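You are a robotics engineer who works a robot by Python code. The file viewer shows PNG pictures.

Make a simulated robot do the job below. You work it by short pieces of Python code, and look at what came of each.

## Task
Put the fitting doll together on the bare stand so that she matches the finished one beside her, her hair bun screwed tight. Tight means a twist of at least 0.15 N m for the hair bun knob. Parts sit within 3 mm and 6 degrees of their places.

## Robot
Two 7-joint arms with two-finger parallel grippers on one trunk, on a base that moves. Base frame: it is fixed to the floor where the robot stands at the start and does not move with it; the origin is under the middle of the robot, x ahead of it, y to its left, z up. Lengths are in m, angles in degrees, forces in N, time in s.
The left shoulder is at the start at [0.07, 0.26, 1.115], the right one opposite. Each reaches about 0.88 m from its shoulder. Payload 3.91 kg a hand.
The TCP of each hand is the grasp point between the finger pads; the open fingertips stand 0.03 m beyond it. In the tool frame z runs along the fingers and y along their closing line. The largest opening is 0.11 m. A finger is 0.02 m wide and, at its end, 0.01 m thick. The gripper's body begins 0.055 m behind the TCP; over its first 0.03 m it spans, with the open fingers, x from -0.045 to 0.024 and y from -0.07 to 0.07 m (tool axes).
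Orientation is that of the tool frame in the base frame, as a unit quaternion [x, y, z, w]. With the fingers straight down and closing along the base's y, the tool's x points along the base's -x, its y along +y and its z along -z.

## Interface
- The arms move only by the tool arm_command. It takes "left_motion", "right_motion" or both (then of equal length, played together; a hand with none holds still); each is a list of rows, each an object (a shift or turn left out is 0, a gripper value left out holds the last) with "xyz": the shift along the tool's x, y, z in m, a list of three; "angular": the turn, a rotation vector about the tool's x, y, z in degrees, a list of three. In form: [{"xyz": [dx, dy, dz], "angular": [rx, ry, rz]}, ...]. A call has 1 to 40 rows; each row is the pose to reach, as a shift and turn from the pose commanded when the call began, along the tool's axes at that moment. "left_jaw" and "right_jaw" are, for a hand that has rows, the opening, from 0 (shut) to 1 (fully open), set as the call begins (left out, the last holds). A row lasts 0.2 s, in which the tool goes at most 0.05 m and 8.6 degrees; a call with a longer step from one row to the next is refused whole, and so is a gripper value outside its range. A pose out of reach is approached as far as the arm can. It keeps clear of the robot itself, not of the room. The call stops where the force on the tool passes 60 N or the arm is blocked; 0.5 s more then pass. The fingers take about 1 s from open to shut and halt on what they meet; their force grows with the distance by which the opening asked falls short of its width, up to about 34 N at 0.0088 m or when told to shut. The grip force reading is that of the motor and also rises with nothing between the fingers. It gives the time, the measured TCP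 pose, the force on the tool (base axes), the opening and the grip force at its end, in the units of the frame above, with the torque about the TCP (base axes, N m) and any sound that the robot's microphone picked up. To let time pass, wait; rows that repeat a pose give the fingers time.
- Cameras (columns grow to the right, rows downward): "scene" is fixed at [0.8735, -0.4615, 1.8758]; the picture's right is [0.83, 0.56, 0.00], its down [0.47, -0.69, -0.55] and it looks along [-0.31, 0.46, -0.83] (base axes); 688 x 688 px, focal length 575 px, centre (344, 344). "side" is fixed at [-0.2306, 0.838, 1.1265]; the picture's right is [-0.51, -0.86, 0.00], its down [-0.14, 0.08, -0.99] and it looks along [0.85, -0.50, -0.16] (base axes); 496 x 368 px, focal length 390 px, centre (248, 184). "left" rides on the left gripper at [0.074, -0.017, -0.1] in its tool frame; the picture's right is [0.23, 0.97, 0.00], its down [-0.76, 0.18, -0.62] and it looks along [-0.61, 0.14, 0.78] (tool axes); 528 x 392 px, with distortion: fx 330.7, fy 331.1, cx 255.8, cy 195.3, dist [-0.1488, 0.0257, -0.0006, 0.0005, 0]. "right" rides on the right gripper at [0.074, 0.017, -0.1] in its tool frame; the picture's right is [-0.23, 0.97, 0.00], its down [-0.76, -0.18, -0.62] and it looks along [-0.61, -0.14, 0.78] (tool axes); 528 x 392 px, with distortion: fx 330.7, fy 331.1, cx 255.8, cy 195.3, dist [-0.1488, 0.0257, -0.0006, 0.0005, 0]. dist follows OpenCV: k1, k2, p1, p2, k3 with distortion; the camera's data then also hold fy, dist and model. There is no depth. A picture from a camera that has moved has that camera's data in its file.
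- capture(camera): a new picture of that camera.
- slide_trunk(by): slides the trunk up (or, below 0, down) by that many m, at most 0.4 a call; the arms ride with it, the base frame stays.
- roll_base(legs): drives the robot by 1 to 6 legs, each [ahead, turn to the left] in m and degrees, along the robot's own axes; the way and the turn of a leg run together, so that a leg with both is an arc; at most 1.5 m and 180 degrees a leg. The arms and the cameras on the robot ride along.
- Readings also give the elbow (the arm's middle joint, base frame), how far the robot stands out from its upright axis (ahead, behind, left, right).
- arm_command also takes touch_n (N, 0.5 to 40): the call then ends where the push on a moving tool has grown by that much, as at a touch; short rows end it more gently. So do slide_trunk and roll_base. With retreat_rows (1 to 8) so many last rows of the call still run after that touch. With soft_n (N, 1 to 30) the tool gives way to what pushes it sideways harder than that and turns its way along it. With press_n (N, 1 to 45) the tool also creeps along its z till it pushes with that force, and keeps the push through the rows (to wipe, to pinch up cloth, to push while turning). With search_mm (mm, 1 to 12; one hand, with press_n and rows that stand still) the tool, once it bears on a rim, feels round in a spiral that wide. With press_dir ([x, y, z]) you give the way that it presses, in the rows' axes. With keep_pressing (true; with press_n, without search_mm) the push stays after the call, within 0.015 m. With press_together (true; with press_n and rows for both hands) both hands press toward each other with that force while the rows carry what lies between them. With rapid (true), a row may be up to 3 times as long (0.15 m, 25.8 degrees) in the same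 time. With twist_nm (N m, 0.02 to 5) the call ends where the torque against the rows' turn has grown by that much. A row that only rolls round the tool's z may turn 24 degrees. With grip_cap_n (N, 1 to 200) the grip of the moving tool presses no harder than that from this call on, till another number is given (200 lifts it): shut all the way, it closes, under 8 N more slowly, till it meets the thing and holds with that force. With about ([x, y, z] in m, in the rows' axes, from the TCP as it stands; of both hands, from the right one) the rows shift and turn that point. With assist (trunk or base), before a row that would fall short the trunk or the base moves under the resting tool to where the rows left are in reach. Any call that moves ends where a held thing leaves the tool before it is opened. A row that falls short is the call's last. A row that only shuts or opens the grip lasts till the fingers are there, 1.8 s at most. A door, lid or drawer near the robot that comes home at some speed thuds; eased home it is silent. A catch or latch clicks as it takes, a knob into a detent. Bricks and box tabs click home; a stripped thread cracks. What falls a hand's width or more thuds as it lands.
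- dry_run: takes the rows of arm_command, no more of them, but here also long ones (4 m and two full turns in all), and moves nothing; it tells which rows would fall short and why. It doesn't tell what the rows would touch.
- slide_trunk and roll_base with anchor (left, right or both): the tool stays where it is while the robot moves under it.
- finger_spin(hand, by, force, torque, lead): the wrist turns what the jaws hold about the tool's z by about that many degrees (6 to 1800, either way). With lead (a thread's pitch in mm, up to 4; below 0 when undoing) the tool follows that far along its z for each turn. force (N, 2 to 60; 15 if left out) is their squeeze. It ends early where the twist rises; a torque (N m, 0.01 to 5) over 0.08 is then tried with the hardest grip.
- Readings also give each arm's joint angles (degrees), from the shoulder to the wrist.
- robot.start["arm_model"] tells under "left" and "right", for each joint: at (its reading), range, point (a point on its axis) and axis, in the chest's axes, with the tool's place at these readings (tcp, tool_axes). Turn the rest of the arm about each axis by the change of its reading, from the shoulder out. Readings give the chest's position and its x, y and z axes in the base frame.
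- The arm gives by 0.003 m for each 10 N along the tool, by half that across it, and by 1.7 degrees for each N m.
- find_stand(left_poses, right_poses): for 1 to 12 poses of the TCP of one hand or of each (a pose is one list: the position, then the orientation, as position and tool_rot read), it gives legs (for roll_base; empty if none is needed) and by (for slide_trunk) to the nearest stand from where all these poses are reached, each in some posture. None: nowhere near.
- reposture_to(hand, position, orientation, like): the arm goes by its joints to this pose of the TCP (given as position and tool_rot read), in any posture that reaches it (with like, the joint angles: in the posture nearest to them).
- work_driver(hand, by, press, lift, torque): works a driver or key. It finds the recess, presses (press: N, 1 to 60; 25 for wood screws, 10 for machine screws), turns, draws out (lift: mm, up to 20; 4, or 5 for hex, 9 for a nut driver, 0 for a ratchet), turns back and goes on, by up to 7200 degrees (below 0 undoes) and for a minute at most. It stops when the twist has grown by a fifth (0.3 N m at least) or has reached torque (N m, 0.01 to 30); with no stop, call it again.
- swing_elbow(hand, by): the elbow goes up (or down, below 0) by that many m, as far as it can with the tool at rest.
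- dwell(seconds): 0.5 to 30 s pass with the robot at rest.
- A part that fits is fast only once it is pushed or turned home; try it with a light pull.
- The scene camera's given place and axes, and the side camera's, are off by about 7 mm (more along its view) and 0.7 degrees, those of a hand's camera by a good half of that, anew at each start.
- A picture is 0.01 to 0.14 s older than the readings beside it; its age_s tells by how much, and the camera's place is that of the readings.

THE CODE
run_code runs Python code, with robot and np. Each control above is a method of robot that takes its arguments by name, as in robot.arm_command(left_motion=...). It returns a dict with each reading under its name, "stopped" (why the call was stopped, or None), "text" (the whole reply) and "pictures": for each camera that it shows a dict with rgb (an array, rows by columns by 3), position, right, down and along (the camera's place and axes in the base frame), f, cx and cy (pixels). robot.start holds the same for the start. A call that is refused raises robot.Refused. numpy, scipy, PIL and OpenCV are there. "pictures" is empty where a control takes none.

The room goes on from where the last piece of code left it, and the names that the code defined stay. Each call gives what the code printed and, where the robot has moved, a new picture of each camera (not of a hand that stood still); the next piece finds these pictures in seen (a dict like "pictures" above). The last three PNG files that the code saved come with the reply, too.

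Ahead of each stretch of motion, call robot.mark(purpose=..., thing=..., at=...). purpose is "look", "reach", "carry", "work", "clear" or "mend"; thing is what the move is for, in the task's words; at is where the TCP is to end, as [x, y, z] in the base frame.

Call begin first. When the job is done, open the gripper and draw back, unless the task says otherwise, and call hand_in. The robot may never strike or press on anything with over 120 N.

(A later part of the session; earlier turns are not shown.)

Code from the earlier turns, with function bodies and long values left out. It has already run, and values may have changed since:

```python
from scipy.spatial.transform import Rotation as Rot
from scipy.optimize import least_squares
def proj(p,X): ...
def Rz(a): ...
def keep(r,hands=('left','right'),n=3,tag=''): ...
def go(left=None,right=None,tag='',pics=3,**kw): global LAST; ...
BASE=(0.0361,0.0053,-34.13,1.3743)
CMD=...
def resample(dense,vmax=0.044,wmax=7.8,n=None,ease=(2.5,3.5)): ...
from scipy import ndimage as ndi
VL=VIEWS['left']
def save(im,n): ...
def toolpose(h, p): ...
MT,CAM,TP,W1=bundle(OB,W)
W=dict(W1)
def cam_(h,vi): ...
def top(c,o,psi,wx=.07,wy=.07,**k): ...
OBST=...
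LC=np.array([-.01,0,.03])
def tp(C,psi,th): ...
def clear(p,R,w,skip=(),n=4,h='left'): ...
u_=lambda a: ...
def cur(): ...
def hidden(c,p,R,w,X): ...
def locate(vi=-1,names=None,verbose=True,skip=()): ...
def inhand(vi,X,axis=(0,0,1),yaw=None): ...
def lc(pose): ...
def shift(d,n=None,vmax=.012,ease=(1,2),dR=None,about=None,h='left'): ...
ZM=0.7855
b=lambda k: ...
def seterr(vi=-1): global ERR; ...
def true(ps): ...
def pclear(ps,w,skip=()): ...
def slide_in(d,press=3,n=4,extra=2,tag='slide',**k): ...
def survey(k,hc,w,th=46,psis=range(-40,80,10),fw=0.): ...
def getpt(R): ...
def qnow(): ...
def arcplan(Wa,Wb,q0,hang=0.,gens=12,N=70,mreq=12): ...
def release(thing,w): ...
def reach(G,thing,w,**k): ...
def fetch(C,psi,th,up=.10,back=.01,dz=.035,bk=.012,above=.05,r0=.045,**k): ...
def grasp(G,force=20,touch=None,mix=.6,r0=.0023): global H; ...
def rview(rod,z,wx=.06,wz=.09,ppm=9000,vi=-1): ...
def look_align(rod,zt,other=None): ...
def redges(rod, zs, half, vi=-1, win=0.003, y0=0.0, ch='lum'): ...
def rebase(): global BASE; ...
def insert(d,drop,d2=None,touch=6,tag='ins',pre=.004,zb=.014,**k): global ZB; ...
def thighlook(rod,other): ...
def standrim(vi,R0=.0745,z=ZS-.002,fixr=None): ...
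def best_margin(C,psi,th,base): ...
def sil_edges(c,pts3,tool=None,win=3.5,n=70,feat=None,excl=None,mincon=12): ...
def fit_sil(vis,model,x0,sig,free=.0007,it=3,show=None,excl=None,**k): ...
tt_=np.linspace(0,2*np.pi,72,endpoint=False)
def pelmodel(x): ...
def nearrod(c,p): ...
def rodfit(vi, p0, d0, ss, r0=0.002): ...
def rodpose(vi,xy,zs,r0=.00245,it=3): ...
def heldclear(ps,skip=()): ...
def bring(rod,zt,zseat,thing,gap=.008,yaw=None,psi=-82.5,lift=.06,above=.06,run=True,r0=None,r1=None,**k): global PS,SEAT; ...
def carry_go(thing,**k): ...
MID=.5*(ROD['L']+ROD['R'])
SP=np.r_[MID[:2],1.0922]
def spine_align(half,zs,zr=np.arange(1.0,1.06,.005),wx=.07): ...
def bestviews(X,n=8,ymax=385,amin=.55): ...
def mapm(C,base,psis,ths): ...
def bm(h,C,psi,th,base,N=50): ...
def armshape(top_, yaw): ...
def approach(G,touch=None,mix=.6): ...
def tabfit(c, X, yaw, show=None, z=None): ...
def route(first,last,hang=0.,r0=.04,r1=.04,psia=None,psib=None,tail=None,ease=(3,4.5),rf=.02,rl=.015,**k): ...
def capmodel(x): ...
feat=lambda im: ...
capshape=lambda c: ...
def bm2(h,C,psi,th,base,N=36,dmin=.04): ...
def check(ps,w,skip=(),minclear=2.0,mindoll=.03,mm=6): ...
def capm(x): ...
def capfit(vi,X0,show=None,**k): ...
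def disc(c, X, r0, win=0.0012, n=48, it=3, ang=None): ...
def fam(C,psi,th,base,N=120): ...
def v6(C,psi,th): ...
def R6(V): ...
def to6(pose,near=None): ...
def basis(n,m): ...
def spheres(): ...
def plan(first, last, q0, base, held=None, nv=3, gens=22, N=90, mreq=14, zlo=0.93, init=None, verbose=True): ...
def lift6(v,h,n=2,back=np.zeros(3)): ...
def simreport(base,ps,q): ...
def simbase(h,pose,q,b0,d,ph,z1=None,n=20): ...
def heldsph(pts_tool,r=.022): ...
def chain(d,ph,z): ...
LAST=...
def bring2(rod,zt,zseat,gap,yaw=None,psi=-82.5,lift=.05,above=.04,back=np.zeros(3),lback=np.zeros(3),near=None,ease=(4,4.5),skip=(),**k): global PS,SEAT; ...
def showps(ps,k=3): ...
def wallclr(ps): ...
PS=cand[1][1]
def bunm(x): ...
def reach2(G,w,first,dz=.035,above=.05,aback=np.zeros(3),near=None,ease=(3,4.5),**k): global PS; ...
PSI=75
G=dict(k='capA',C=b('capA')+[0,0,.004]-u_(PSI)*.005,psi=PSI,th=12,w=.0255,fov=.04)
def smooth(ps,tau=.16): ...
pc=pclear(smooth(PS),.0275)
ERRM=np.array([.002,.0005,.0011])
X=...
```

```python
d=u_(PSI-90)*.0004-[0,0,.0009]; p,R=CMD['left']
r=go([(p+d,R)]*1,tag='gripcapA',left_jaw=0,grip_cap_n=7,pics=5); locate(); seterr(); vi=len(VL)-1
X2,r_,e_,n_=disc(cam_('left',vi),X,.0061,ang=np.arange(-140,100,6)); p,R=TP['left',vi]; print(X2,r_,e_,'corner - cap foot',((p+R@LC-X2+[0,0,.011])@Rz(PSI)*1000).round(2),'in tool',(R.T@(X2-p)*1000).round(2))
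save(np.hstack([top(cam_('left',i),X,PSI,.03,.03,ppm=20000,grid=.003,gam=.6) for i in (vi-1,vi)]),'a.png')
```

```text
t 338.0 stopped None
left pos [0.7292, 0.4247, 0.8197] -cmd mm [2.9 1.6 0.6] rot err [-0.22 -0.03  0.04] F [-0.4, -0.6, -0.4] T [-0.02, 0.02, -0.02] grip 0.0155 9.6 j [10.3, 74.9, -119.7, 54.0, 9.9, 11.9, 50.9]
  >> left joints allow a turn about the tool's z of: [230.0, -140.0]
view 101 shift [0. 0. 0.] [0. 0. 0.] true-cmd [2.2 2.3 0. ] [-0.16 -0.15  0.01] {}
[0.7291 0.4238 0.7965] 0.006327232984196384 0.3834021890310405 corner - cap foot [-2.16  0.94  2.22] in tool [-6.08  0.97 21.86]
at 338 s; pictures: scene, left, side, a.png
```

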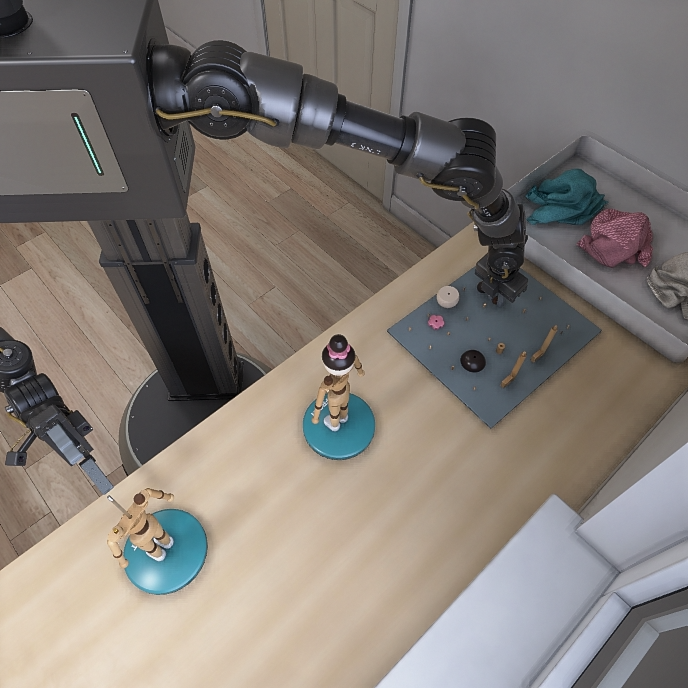

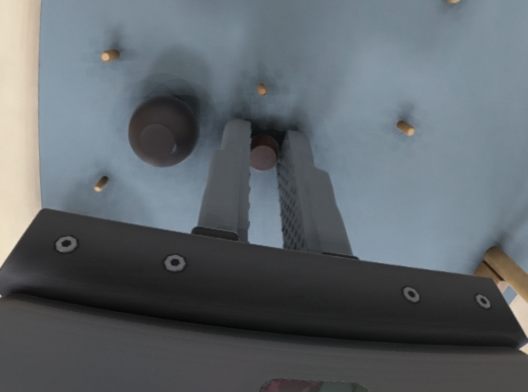

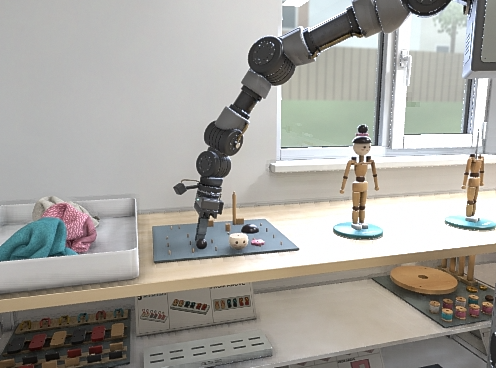

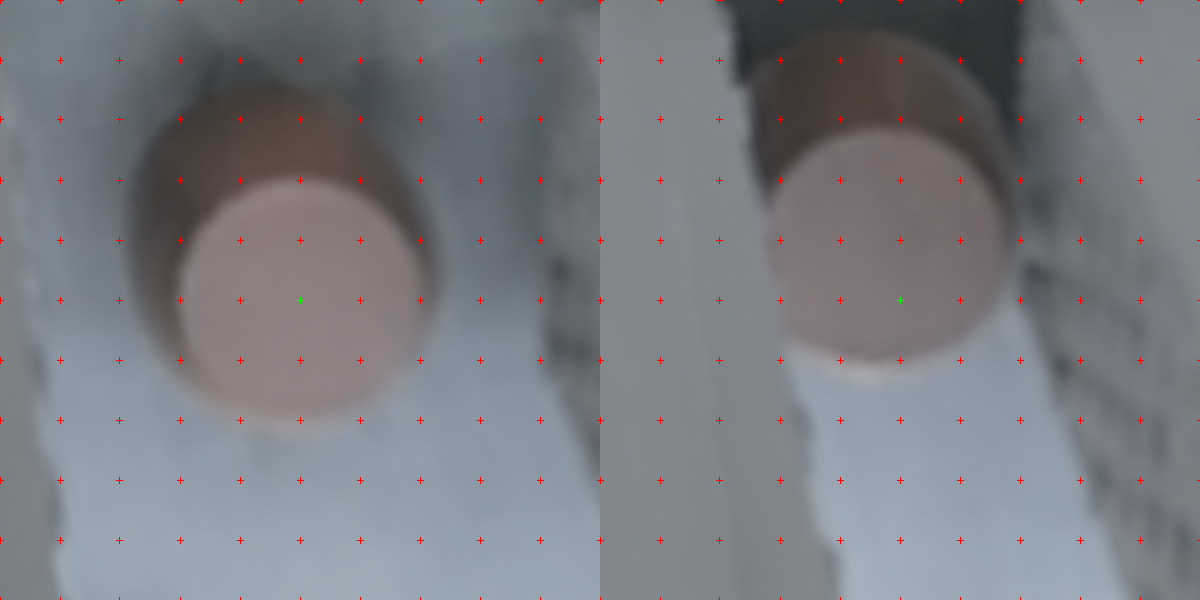

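```python
c=cam_('left',101); X2,r_,e_,n_=disc(c,X+u_(PSI)*.00265+u_(PSI+90)*.0008,.006,ang=np.arange(-100,130,6)); print(X2,r_,e_)
X2=c['position']+(X2-c['position'])*1.009; H=inhand(101,X2); H.update(len=.011,k='capA',w=.0155); print(H['top']*1000); OBST.pop('capA')
p,R=TP['left',101]; H['pts']=(capshape(X2-[0,0,.011])-p)@R
PF=np.r_[MID[:2]+u_(-82.5)[:2]*.0268+u_(-172.5)[:2]*.0011,1.0108]; ERRS=np.array([-.0012,.0003,.0003])
ok=bring2(PF,1.0108,1.004,.007,psi=92,lift=.045,above=.035,back=u_(-70)*.022,gens=30,init=np.array([[.76,.26,.93,80,0,-18],[.78,0.03,.91,90,-15,-40],[.67,-.30,.96,94,-24,-8]],float),lean=.010,mreq=13,zlo=.94); showps(PS)
print(ok,wallclr(PS),pclear(smooth(PS),.0155),heldclear(smooth(PS))[:3])
```

```text
[0.729  0.427  0.7965] 0.005984911719976849 0.06312049566264662
[-3.7498  0.251  23.6176]
seat [(3.5, 'S_armF', 5), (3.9, 'S_chest', 5), (12.0, 'S_pelvis', 2), (32.4, 'S_capN', 2)] [(4.5, 'S_armF', 5), (7.9, 'S_chest', 5)]
vias [[0.77, 0.26, 0.91, 79.56, -8.81, -24.81], [0.77, 0.07, 0.89, 89.8, -32.46, -37.11], [0.67, -0.25, 0.96, 95.9, -25.75, 1.32]] cost 1.51 pen 0.0
33 rows, margins [27, 27, 27, 29, 30, 31, 33, 36, 38, 36, 29, 21, 17, 15, 15, 16, 17, 18, 19, 20, 21, 22, 23, 22, 19, 16, 14, 14, 14, 15, 15, 15, 15] doll 0.123 err 0.0 end [  93.   -6. -127.   61.  -69.   27.  125.]
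held [(7.5, 'S_chest'), (13.8, 'S_armF'), (17.3, 'S_pelvis'), (20.5, 'pA_heel'), (20.8, 'bun'), (21.8, 'pB')]
30 rows; margin 14.0 err 0.0 doll: arm 0.123 hand 75.7 end [  95.   -6. -127.   63.  -68.   28.  126.] [((8.8, 2), 'S_pelvis'), ((10.6, 2), 'S_chest'), ((12.6, 2), 'pB'), ((12.7, 2), 'bun')] every row is in reach
[[0.725, 0.42, 0.796, 75.0, 12.0], [0.739, 0.373, 0.854, 76.34, 0.975], [0.763, 0.269, 0.895, 79.775, 22.028], [0.767, 0.137, 0.897, 86.096, 39.975], [0.747, 0.011, 0.905, 90.541, 40.773], [0.716, -0.108, 0.926, 93.16, 32.826], [0.672, -0.22, 0.954, 94.627, 24.869], [0.612, -0.323, 0.988, 94.805, 17.913], [0.537, -0.415, 1.027, 93.775, 11.716], [0.477, -0.467, 1.039, 92.92, 11.883]] max lean 42.0
True (np.float64(0.1), np.float64(0.123), 'elbow top', np.float64(1.5)) [((8.8, 2), 'S_pelvis'), ((10.9, 2), 'S_chest'), ((11.3, 2), 'pB'), ((12.7, 2), 'bun')] [(np.float64(7.8), 'S_chest'), (np.float64(14.1), 'S_armF'), (np.float64(17.4), 'S_pelvis')]
at 338 s; pictures: scene, side
```

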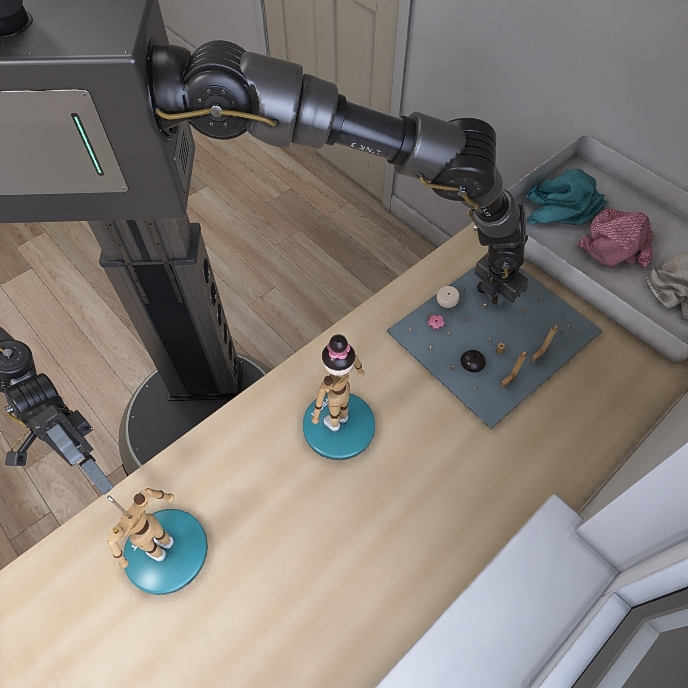

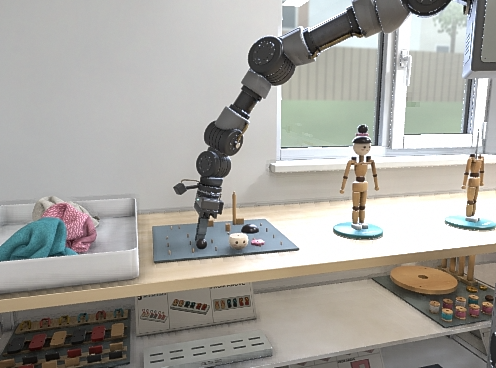

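```python
carry_go('shoulder cap',grip_cap_n=18,left_jaw=0)
def far_look():
    vi=len(VL)-1; p,R=toolpose('left',VL[-1]); Xt=p+R@H['top']; print('bottom-pin by readings',((Xt-R@H['axis']*H['len']-PF)@Rz(97.5)*1000).round(1),'axis',R@H['axis'])
    c=cam_('left',vi); X,r_,e_,n_=disc(c,Xt,.006,ang=np.arange(-100,130,6)+17); print('disc',((X-Xt)@Rz(97.5)*1000).round(2),r_,e_)
    save(np.hstack([top(c,np.r_[MID[:2],.996],97.5,.05,.1,ppm=9000,grid=.005,gam=.8),top(c,Xt,97.5,.03,.03,ppm=30000,grid=.002,gam=.6)]),'a.png'); save(rview(PF,1.01,.06,.05,16000),'b.png')
far_look()
```

```text
t 344.4 stopped None
left pos [0.4727, -0.4559, 1.0533] -cmd mm [-1.   0.5  0.9] rot err [ 0.05 -0.01 -0.15] F [-0.4, 0.3, -0.3] T [0.0, 0.02, 0.0] grip 0.0153 16.4 j [94.1, -5.5, -123.3, 61.4, -72.1, 26.0, 123.3]
  >> left joints allow a turn about the tool's z of: [310.0, -50.0]
bottom-pin by readings [0.3 0.3 8.1] axis [ 0.0009 -0.0017  1.    ]
disc [-0.08 -0.01  0.  ] 0.0060930983163270235 0.05052017298855845
at 344 s; pictures: scene, left, side, a.png, b.png
```

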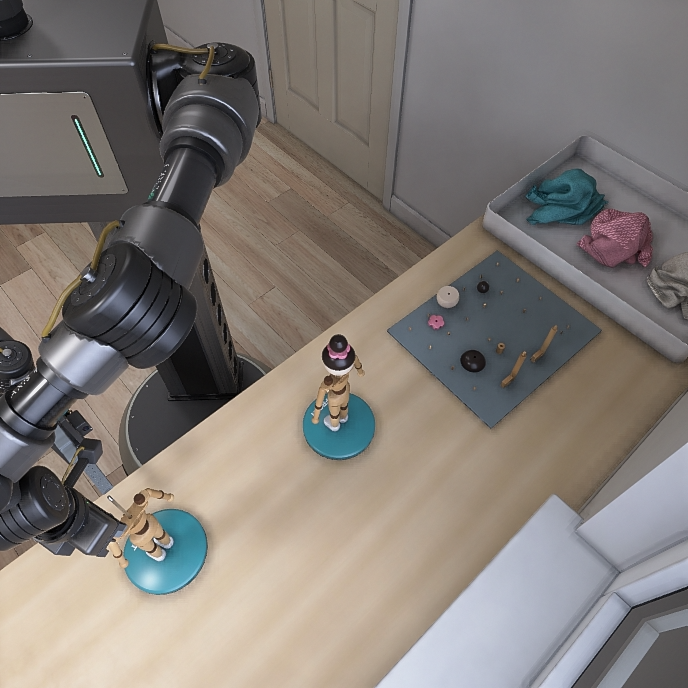

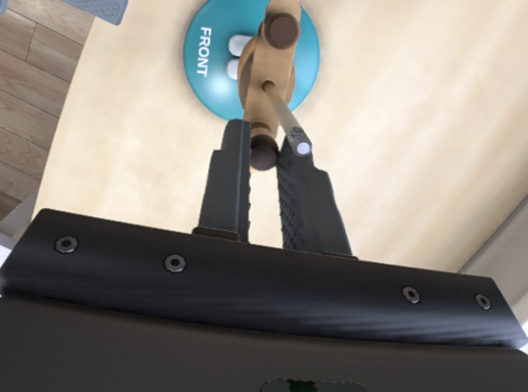

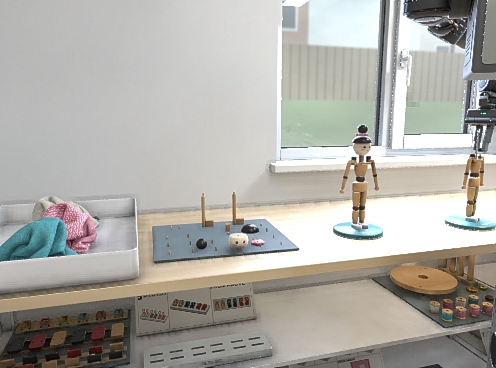

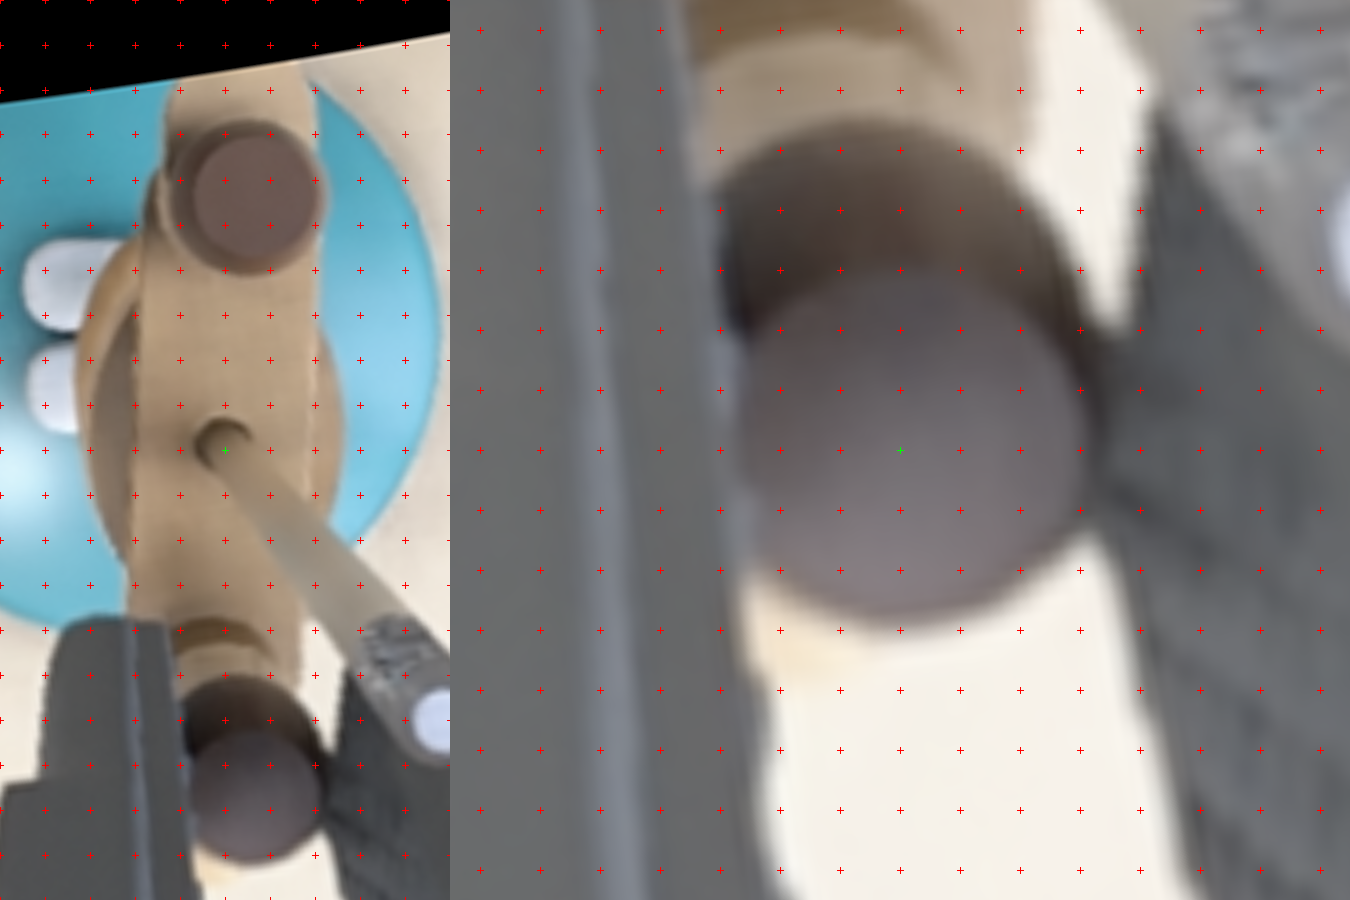

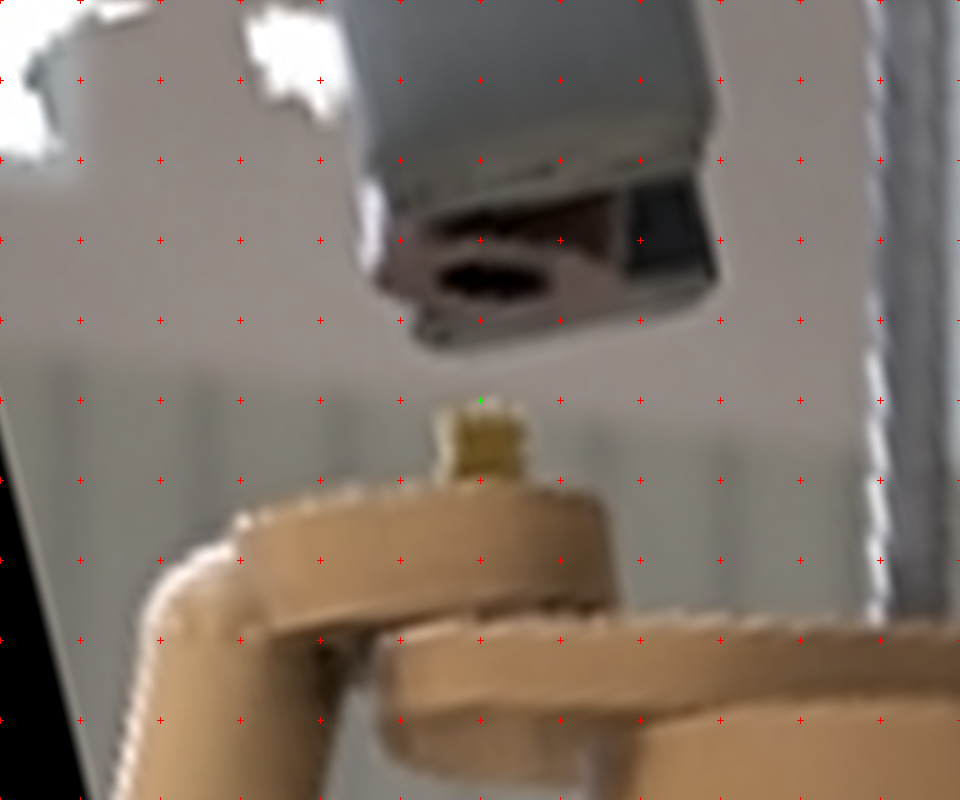

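```python
robot.mark(purpose='work',thing='shoulder cap',at=[float(x) for x in np.array(LAST['left_position'])-[0,0,.016]])
d=.0001*u_(187.5)+.0005*u_(-82.5)
r=insert(d,.0195,touch=7,pre=.002)
far_look(); save(rview(SP,.98,.14,.1,7000),'c.png')
```

```text
t 346.7 stopped stopped in row 7 (left hand): the force on the tool changed by as much as was asked; the commanded pose now lies on the row's line, as far along as the tool got
left pos [0.4732, -0.4586, 1.0376] -cmd mm [0. 0. 0.] rot err [ 0.05 -0.01 -0.15] F [-0.1, -0.3, 1.0] T [-0.02, -0.02, -0.02] grip 0.0152 15.8 j [92.2, -6.3, -124.2, 58.9, -71.3, 25.6, 122.3]
  >> left joints allow a turn about the tool's z of: [310.0, -50.0] | stopped in row 7 (left hand): the force on the tool changed by as much as was asked; the commanded pose now lies on the row's line, as far along as the tool got
top [ 0.4732 -0.4559  1.0131] bottom z 1.0021 axis [ 0.0023 -0.002   1.    ]
bottom-pin by readings [-1.  -0.3 -8.7] axis [ 0.0023 -0.002   1.    ]
disc [-0.26 -0.23  0.  ] 0.006035522440551875 0.060668518443030964
at 347 s; pictures: scene, left, side, a.png, b.png, c.png
```

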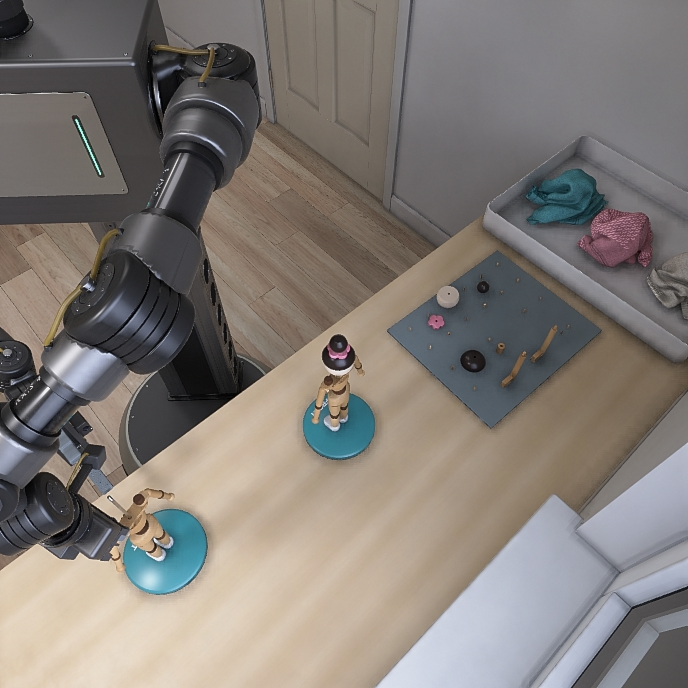

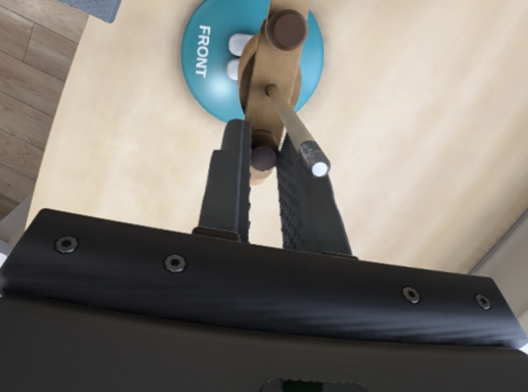

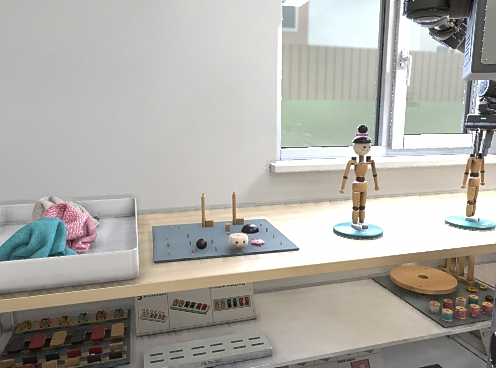

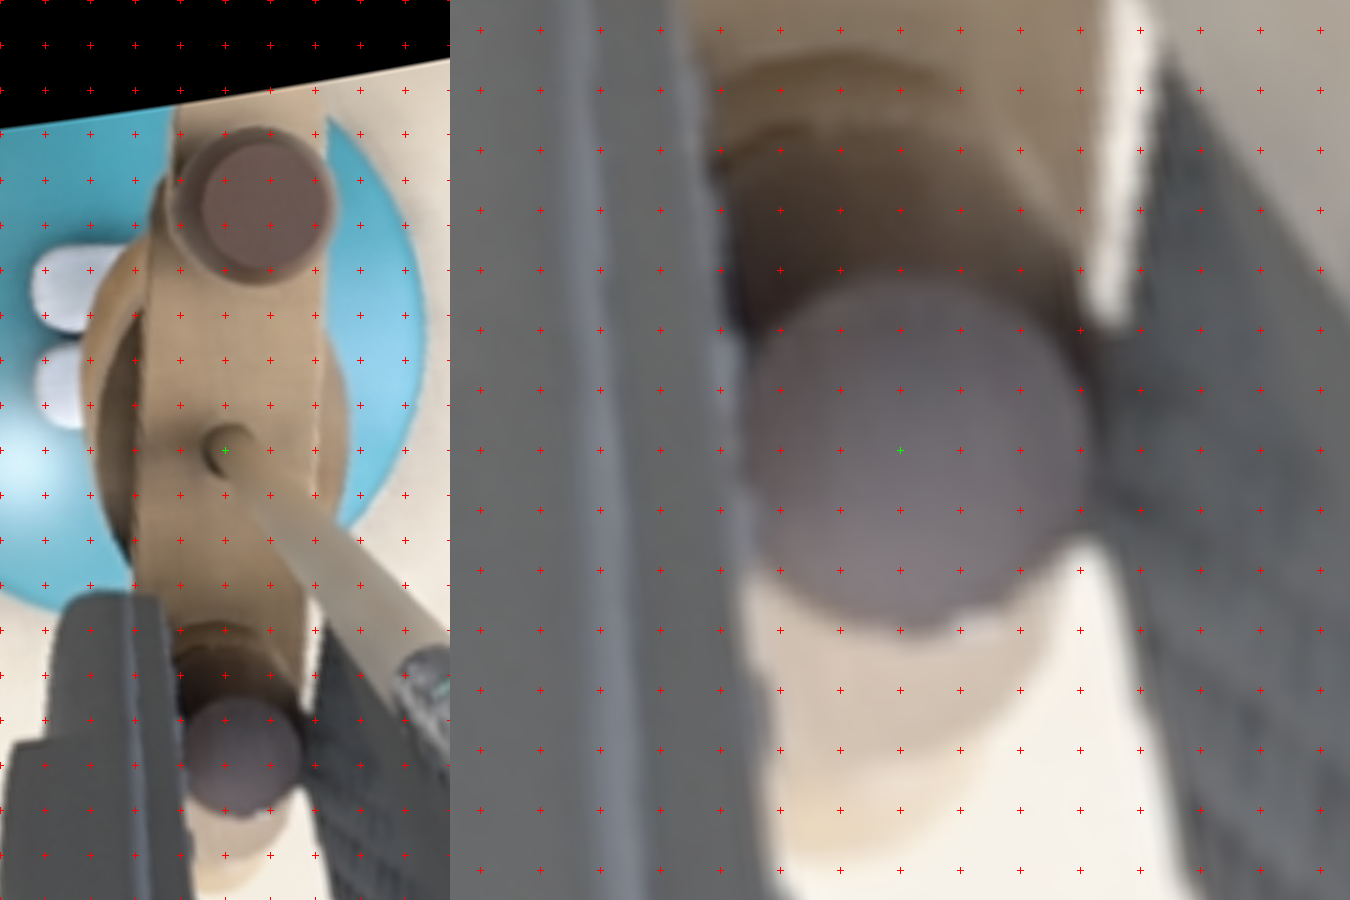

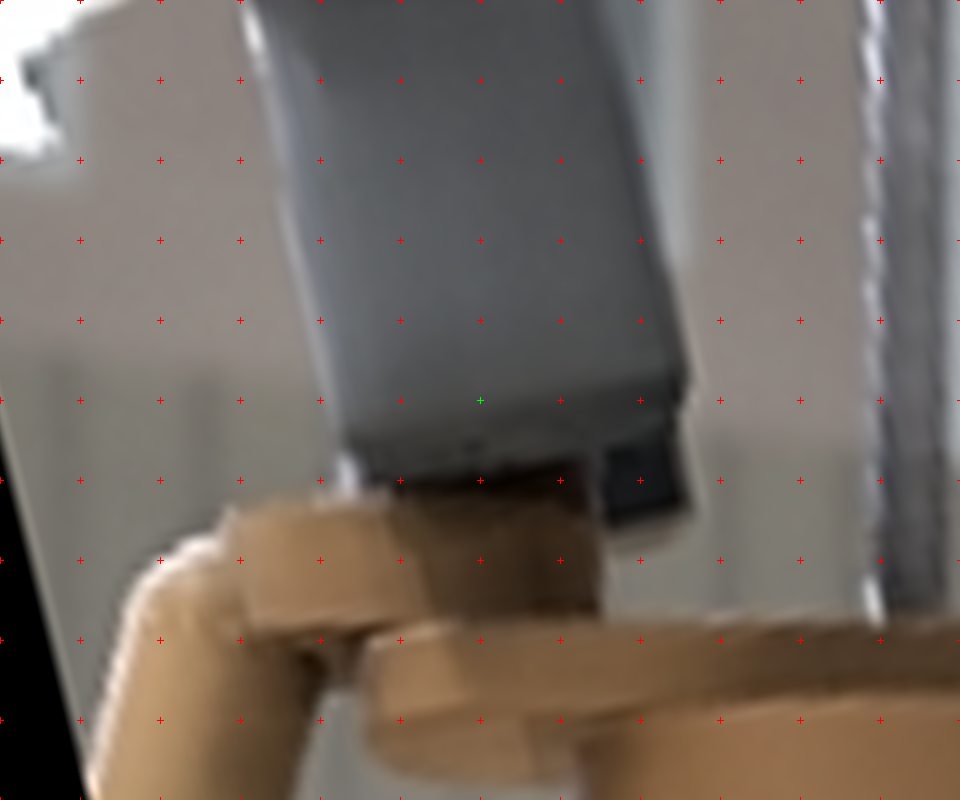

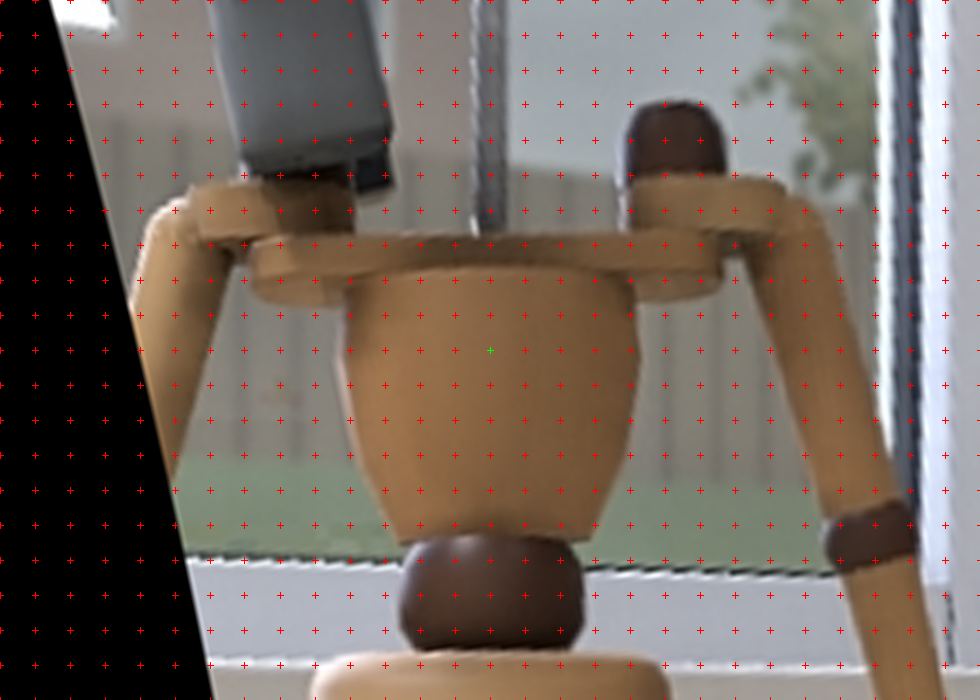

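```python
p,R=CMD['left']; d=.0012*u_(7.5)
ps=[(p+d*.5,R),(p+d,R)]+[(p+d-[0,0,z],R) for z in np.arange(.001,.0081,.001)]
r=go(ps,tag='presscapF',touch_n=12,grip_cap_n=25,left_jaw=0,pics=3); keep(r,['right'],4,'presscapF')
pt,Rt=toolpose('left',VL[-1])
if r['stopped']: CMD['left']=(np.array([p[0]+d[0],p[1]+d[1],pt[2]]),R)
far_look(); save(rview(SP,.98,.14,.1,7000),'c.png')
```

```text
t 349.1 stopped stopped in row 9 (left hand): the force on the tool changed by as much as was asked; the commanded pose now lies on the row's line, as far along as the tool got
left pos [0.4742, -0.4571, 1.0369] -cmd mm [0. 0. 0.] rot err [-0.2   0.22 -0.13] F [-0.8, -0.8, 2.2] T [-0.04, 0.03, 0.03] grip 0.0148 20.9 j [92.1, -5.9, -123.8, 59.2, -71.2, 25.1, 122.3]
  >> left joints allow a turn about the tool's z of: [310.0, -50.0] | heard: snap | stopped in row 9 (left hand): the force on the tool changed by as much as was asked; the commanded pose now lies on the row's line, as far along as the tool got
bottom-pin by readings [-1.3 -0.8 -9. ] axis [0.0027 0.0049 1.    ]
disc [-0.38 -0.36  0.  ] 0.005976886806855946 0.04420305985945423
at 349 s; pictures: scene, side, a.png, b.png, c.png
```

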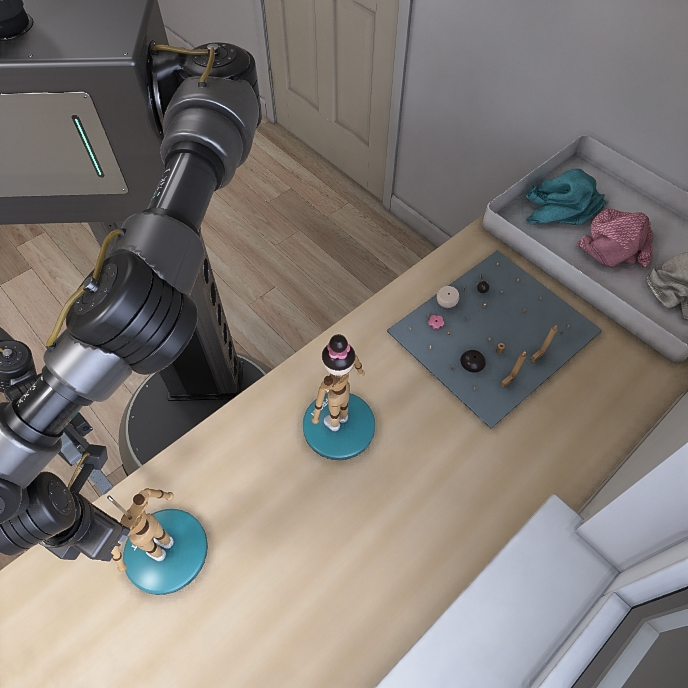

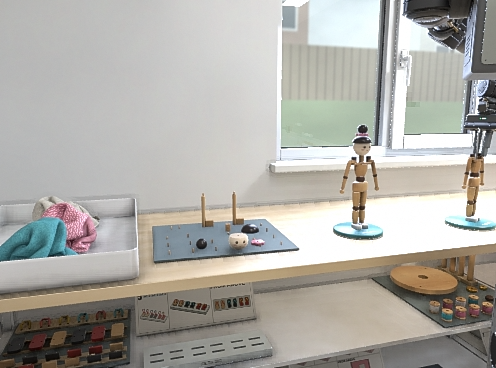

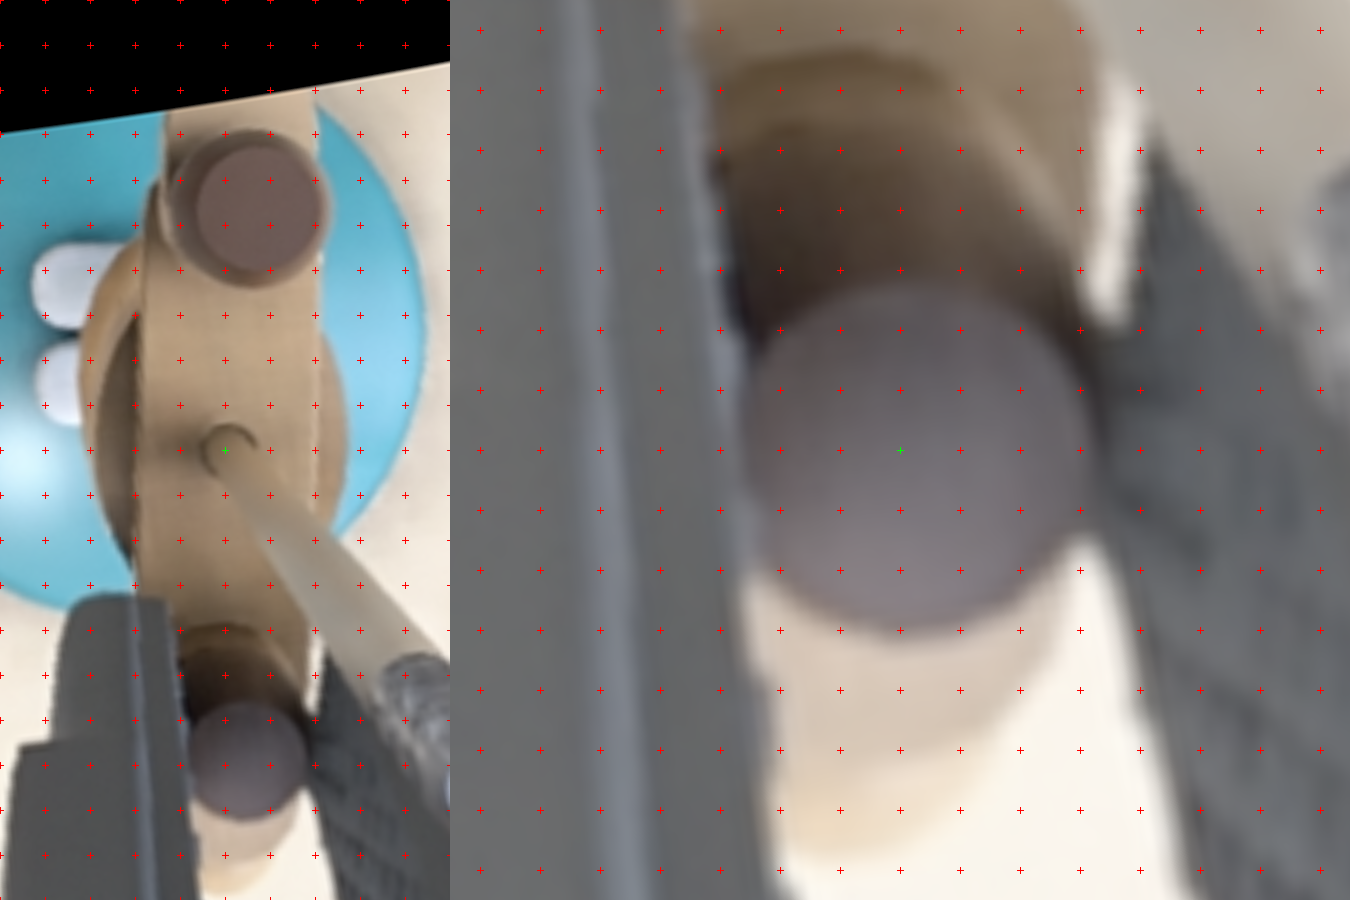

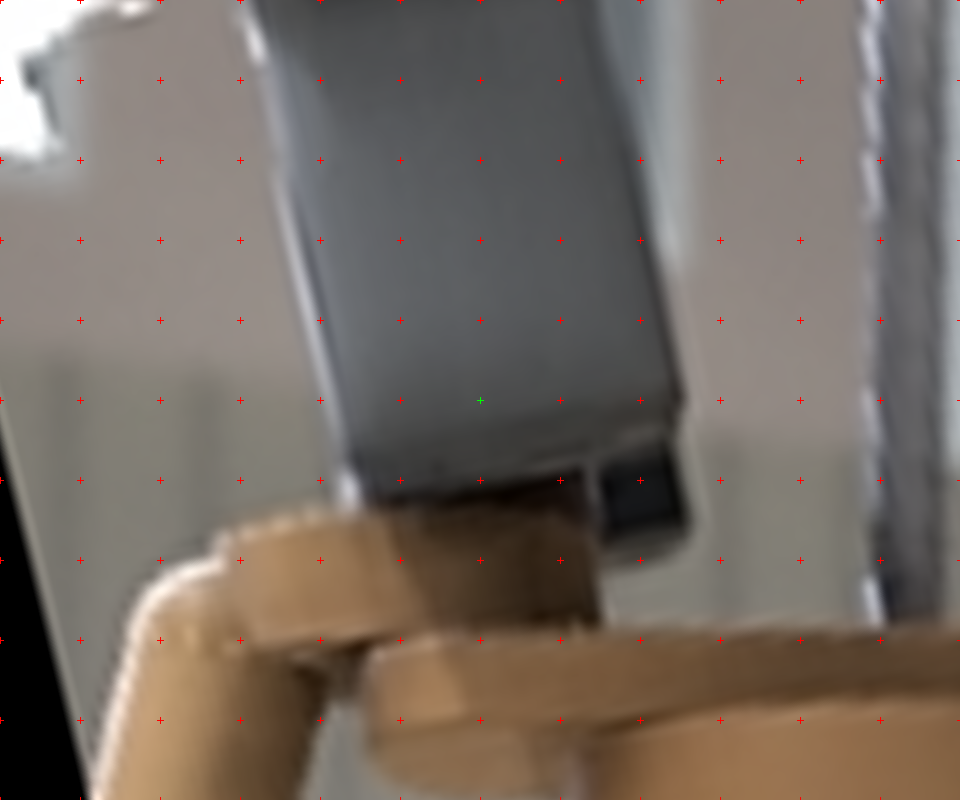

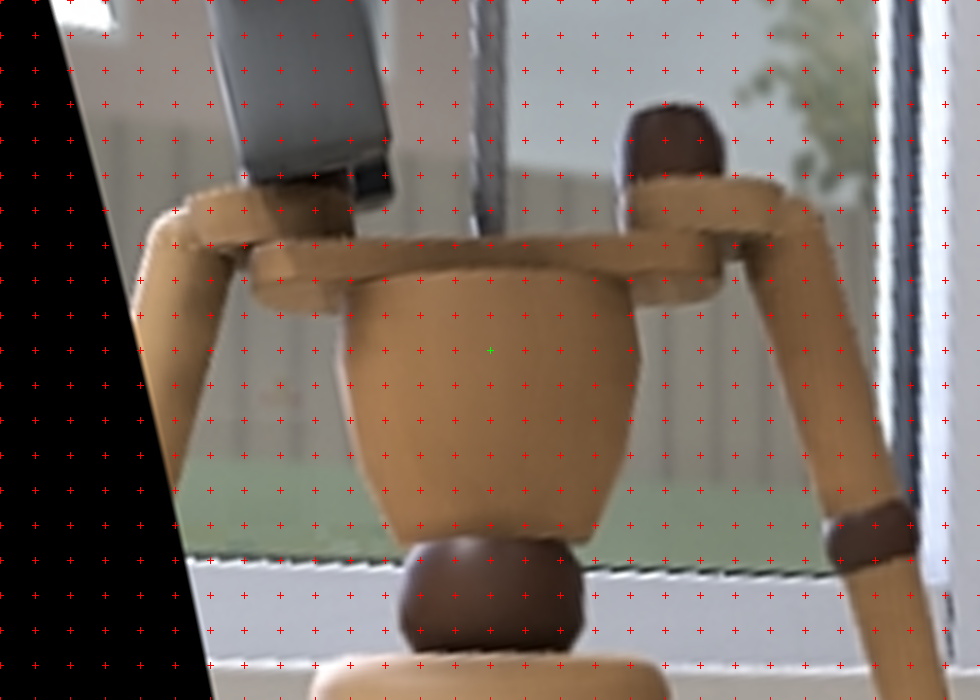

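```python
def baryaw(vi,zs=.996,rng_=((-.017,-.009),(.009,.017))):
    c=cam_('left',vi); im=c['rgbf']; out=[]
    for sgn in (-1,1):
        P=[]
        for lo,hi in rng_:
            for s in np.linspace(lo,hi,9):
                t=sgn*.01+np.linspace(-.0025,.0025,51); X=np.r_[MID[:2],zs]+s*u_(97.5)+t[:,None]*u_(7.5)
                p,R=toolpose('left',VL[vi])
                if hidden(c,p,R,VL[vi]['grip'],X[0]) or hidden(c,p,R,VL[vi]['grip'],X[-1]): continue
                uv=proj(c,X); I=np.array([ndi.map_coordinates(im[...,j],[uv[:,1],uv[:,0]],order=3) for j in range(3)]); g=np.linalg.norm(ndi.gaussian_filter1d(I,2,axis=1,order=1,mode='nearest'),axis=0); j=g.argmax()
                sel=(np.abs(np.arange(51)-j)<8)&(g>.6*g[j]); P.append([s,(t[sel]*g[sel]).sum()/g[sel].sum()])
        P=np.array(P)
        if len(P)>5:
            s=least_squares(lambda a:(P[:,1]-a[0]-a[1]*P[:,0])/1e-4,[sgn*.01,0],loss='cauchy',x_scale=[.001,.02]); out.append((round(s.x[0]*1000,2),round(97.5-np.degrees(s.x[1]),2),len(P)))
    return out
print([baryaw(i) for i in (102,103,104)])
r=go(shift(.0011*u_(7.5)+[0,0,.0004],n=2,ease=(1,1)),tag='square',pics=4); keep(r,['right'],3,'square'); print(baryaw(len(VL)-1))
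far_look()
```

```text
[[(np.float64(-10.13), np.float64(94.72), 16), (np.float64(11.32), np.float64(100.69), 18)], [(np.float64(-10.64), np.float64(89.16), 13), (np.float64(11.52), np.float64(99.24), 16)], [(np.float64(-10.56), np.float64(91.05), 14), (np.float64(11.93), np.float64(98.02), 16)]]
t 349.6 stopped None
left pos [0.4741, -0.4569, 1.037] -cmd mm [-1.9 -0.3 -0.1] rot err [-0.35  0.06 -0.14] F [-0.9, -1.7, 2.6] T [-0.09, 0.03, 0.04] grip 0.0148 20.3 j [92.1, -5.7, -123.6, 59.6, -71.2, 24.8, 122.5]
  >> left joints allow a turn about the tool's z of: [310.0, -50.0]
[(np.float64(-10.16), np.float64(92.26), 14), (np.float64(11.9), np.float64(97.29), 16)]
bottom-pin by readings [-1.1 -0.8 -9. ] axis [0.0018 0.0064 1.    ]
disc [-0.39 -0.35  0.  ] 0.005972782992957492 0.03995208145071488
at 350 s; pictures: scene, side, a.png, b.png
```

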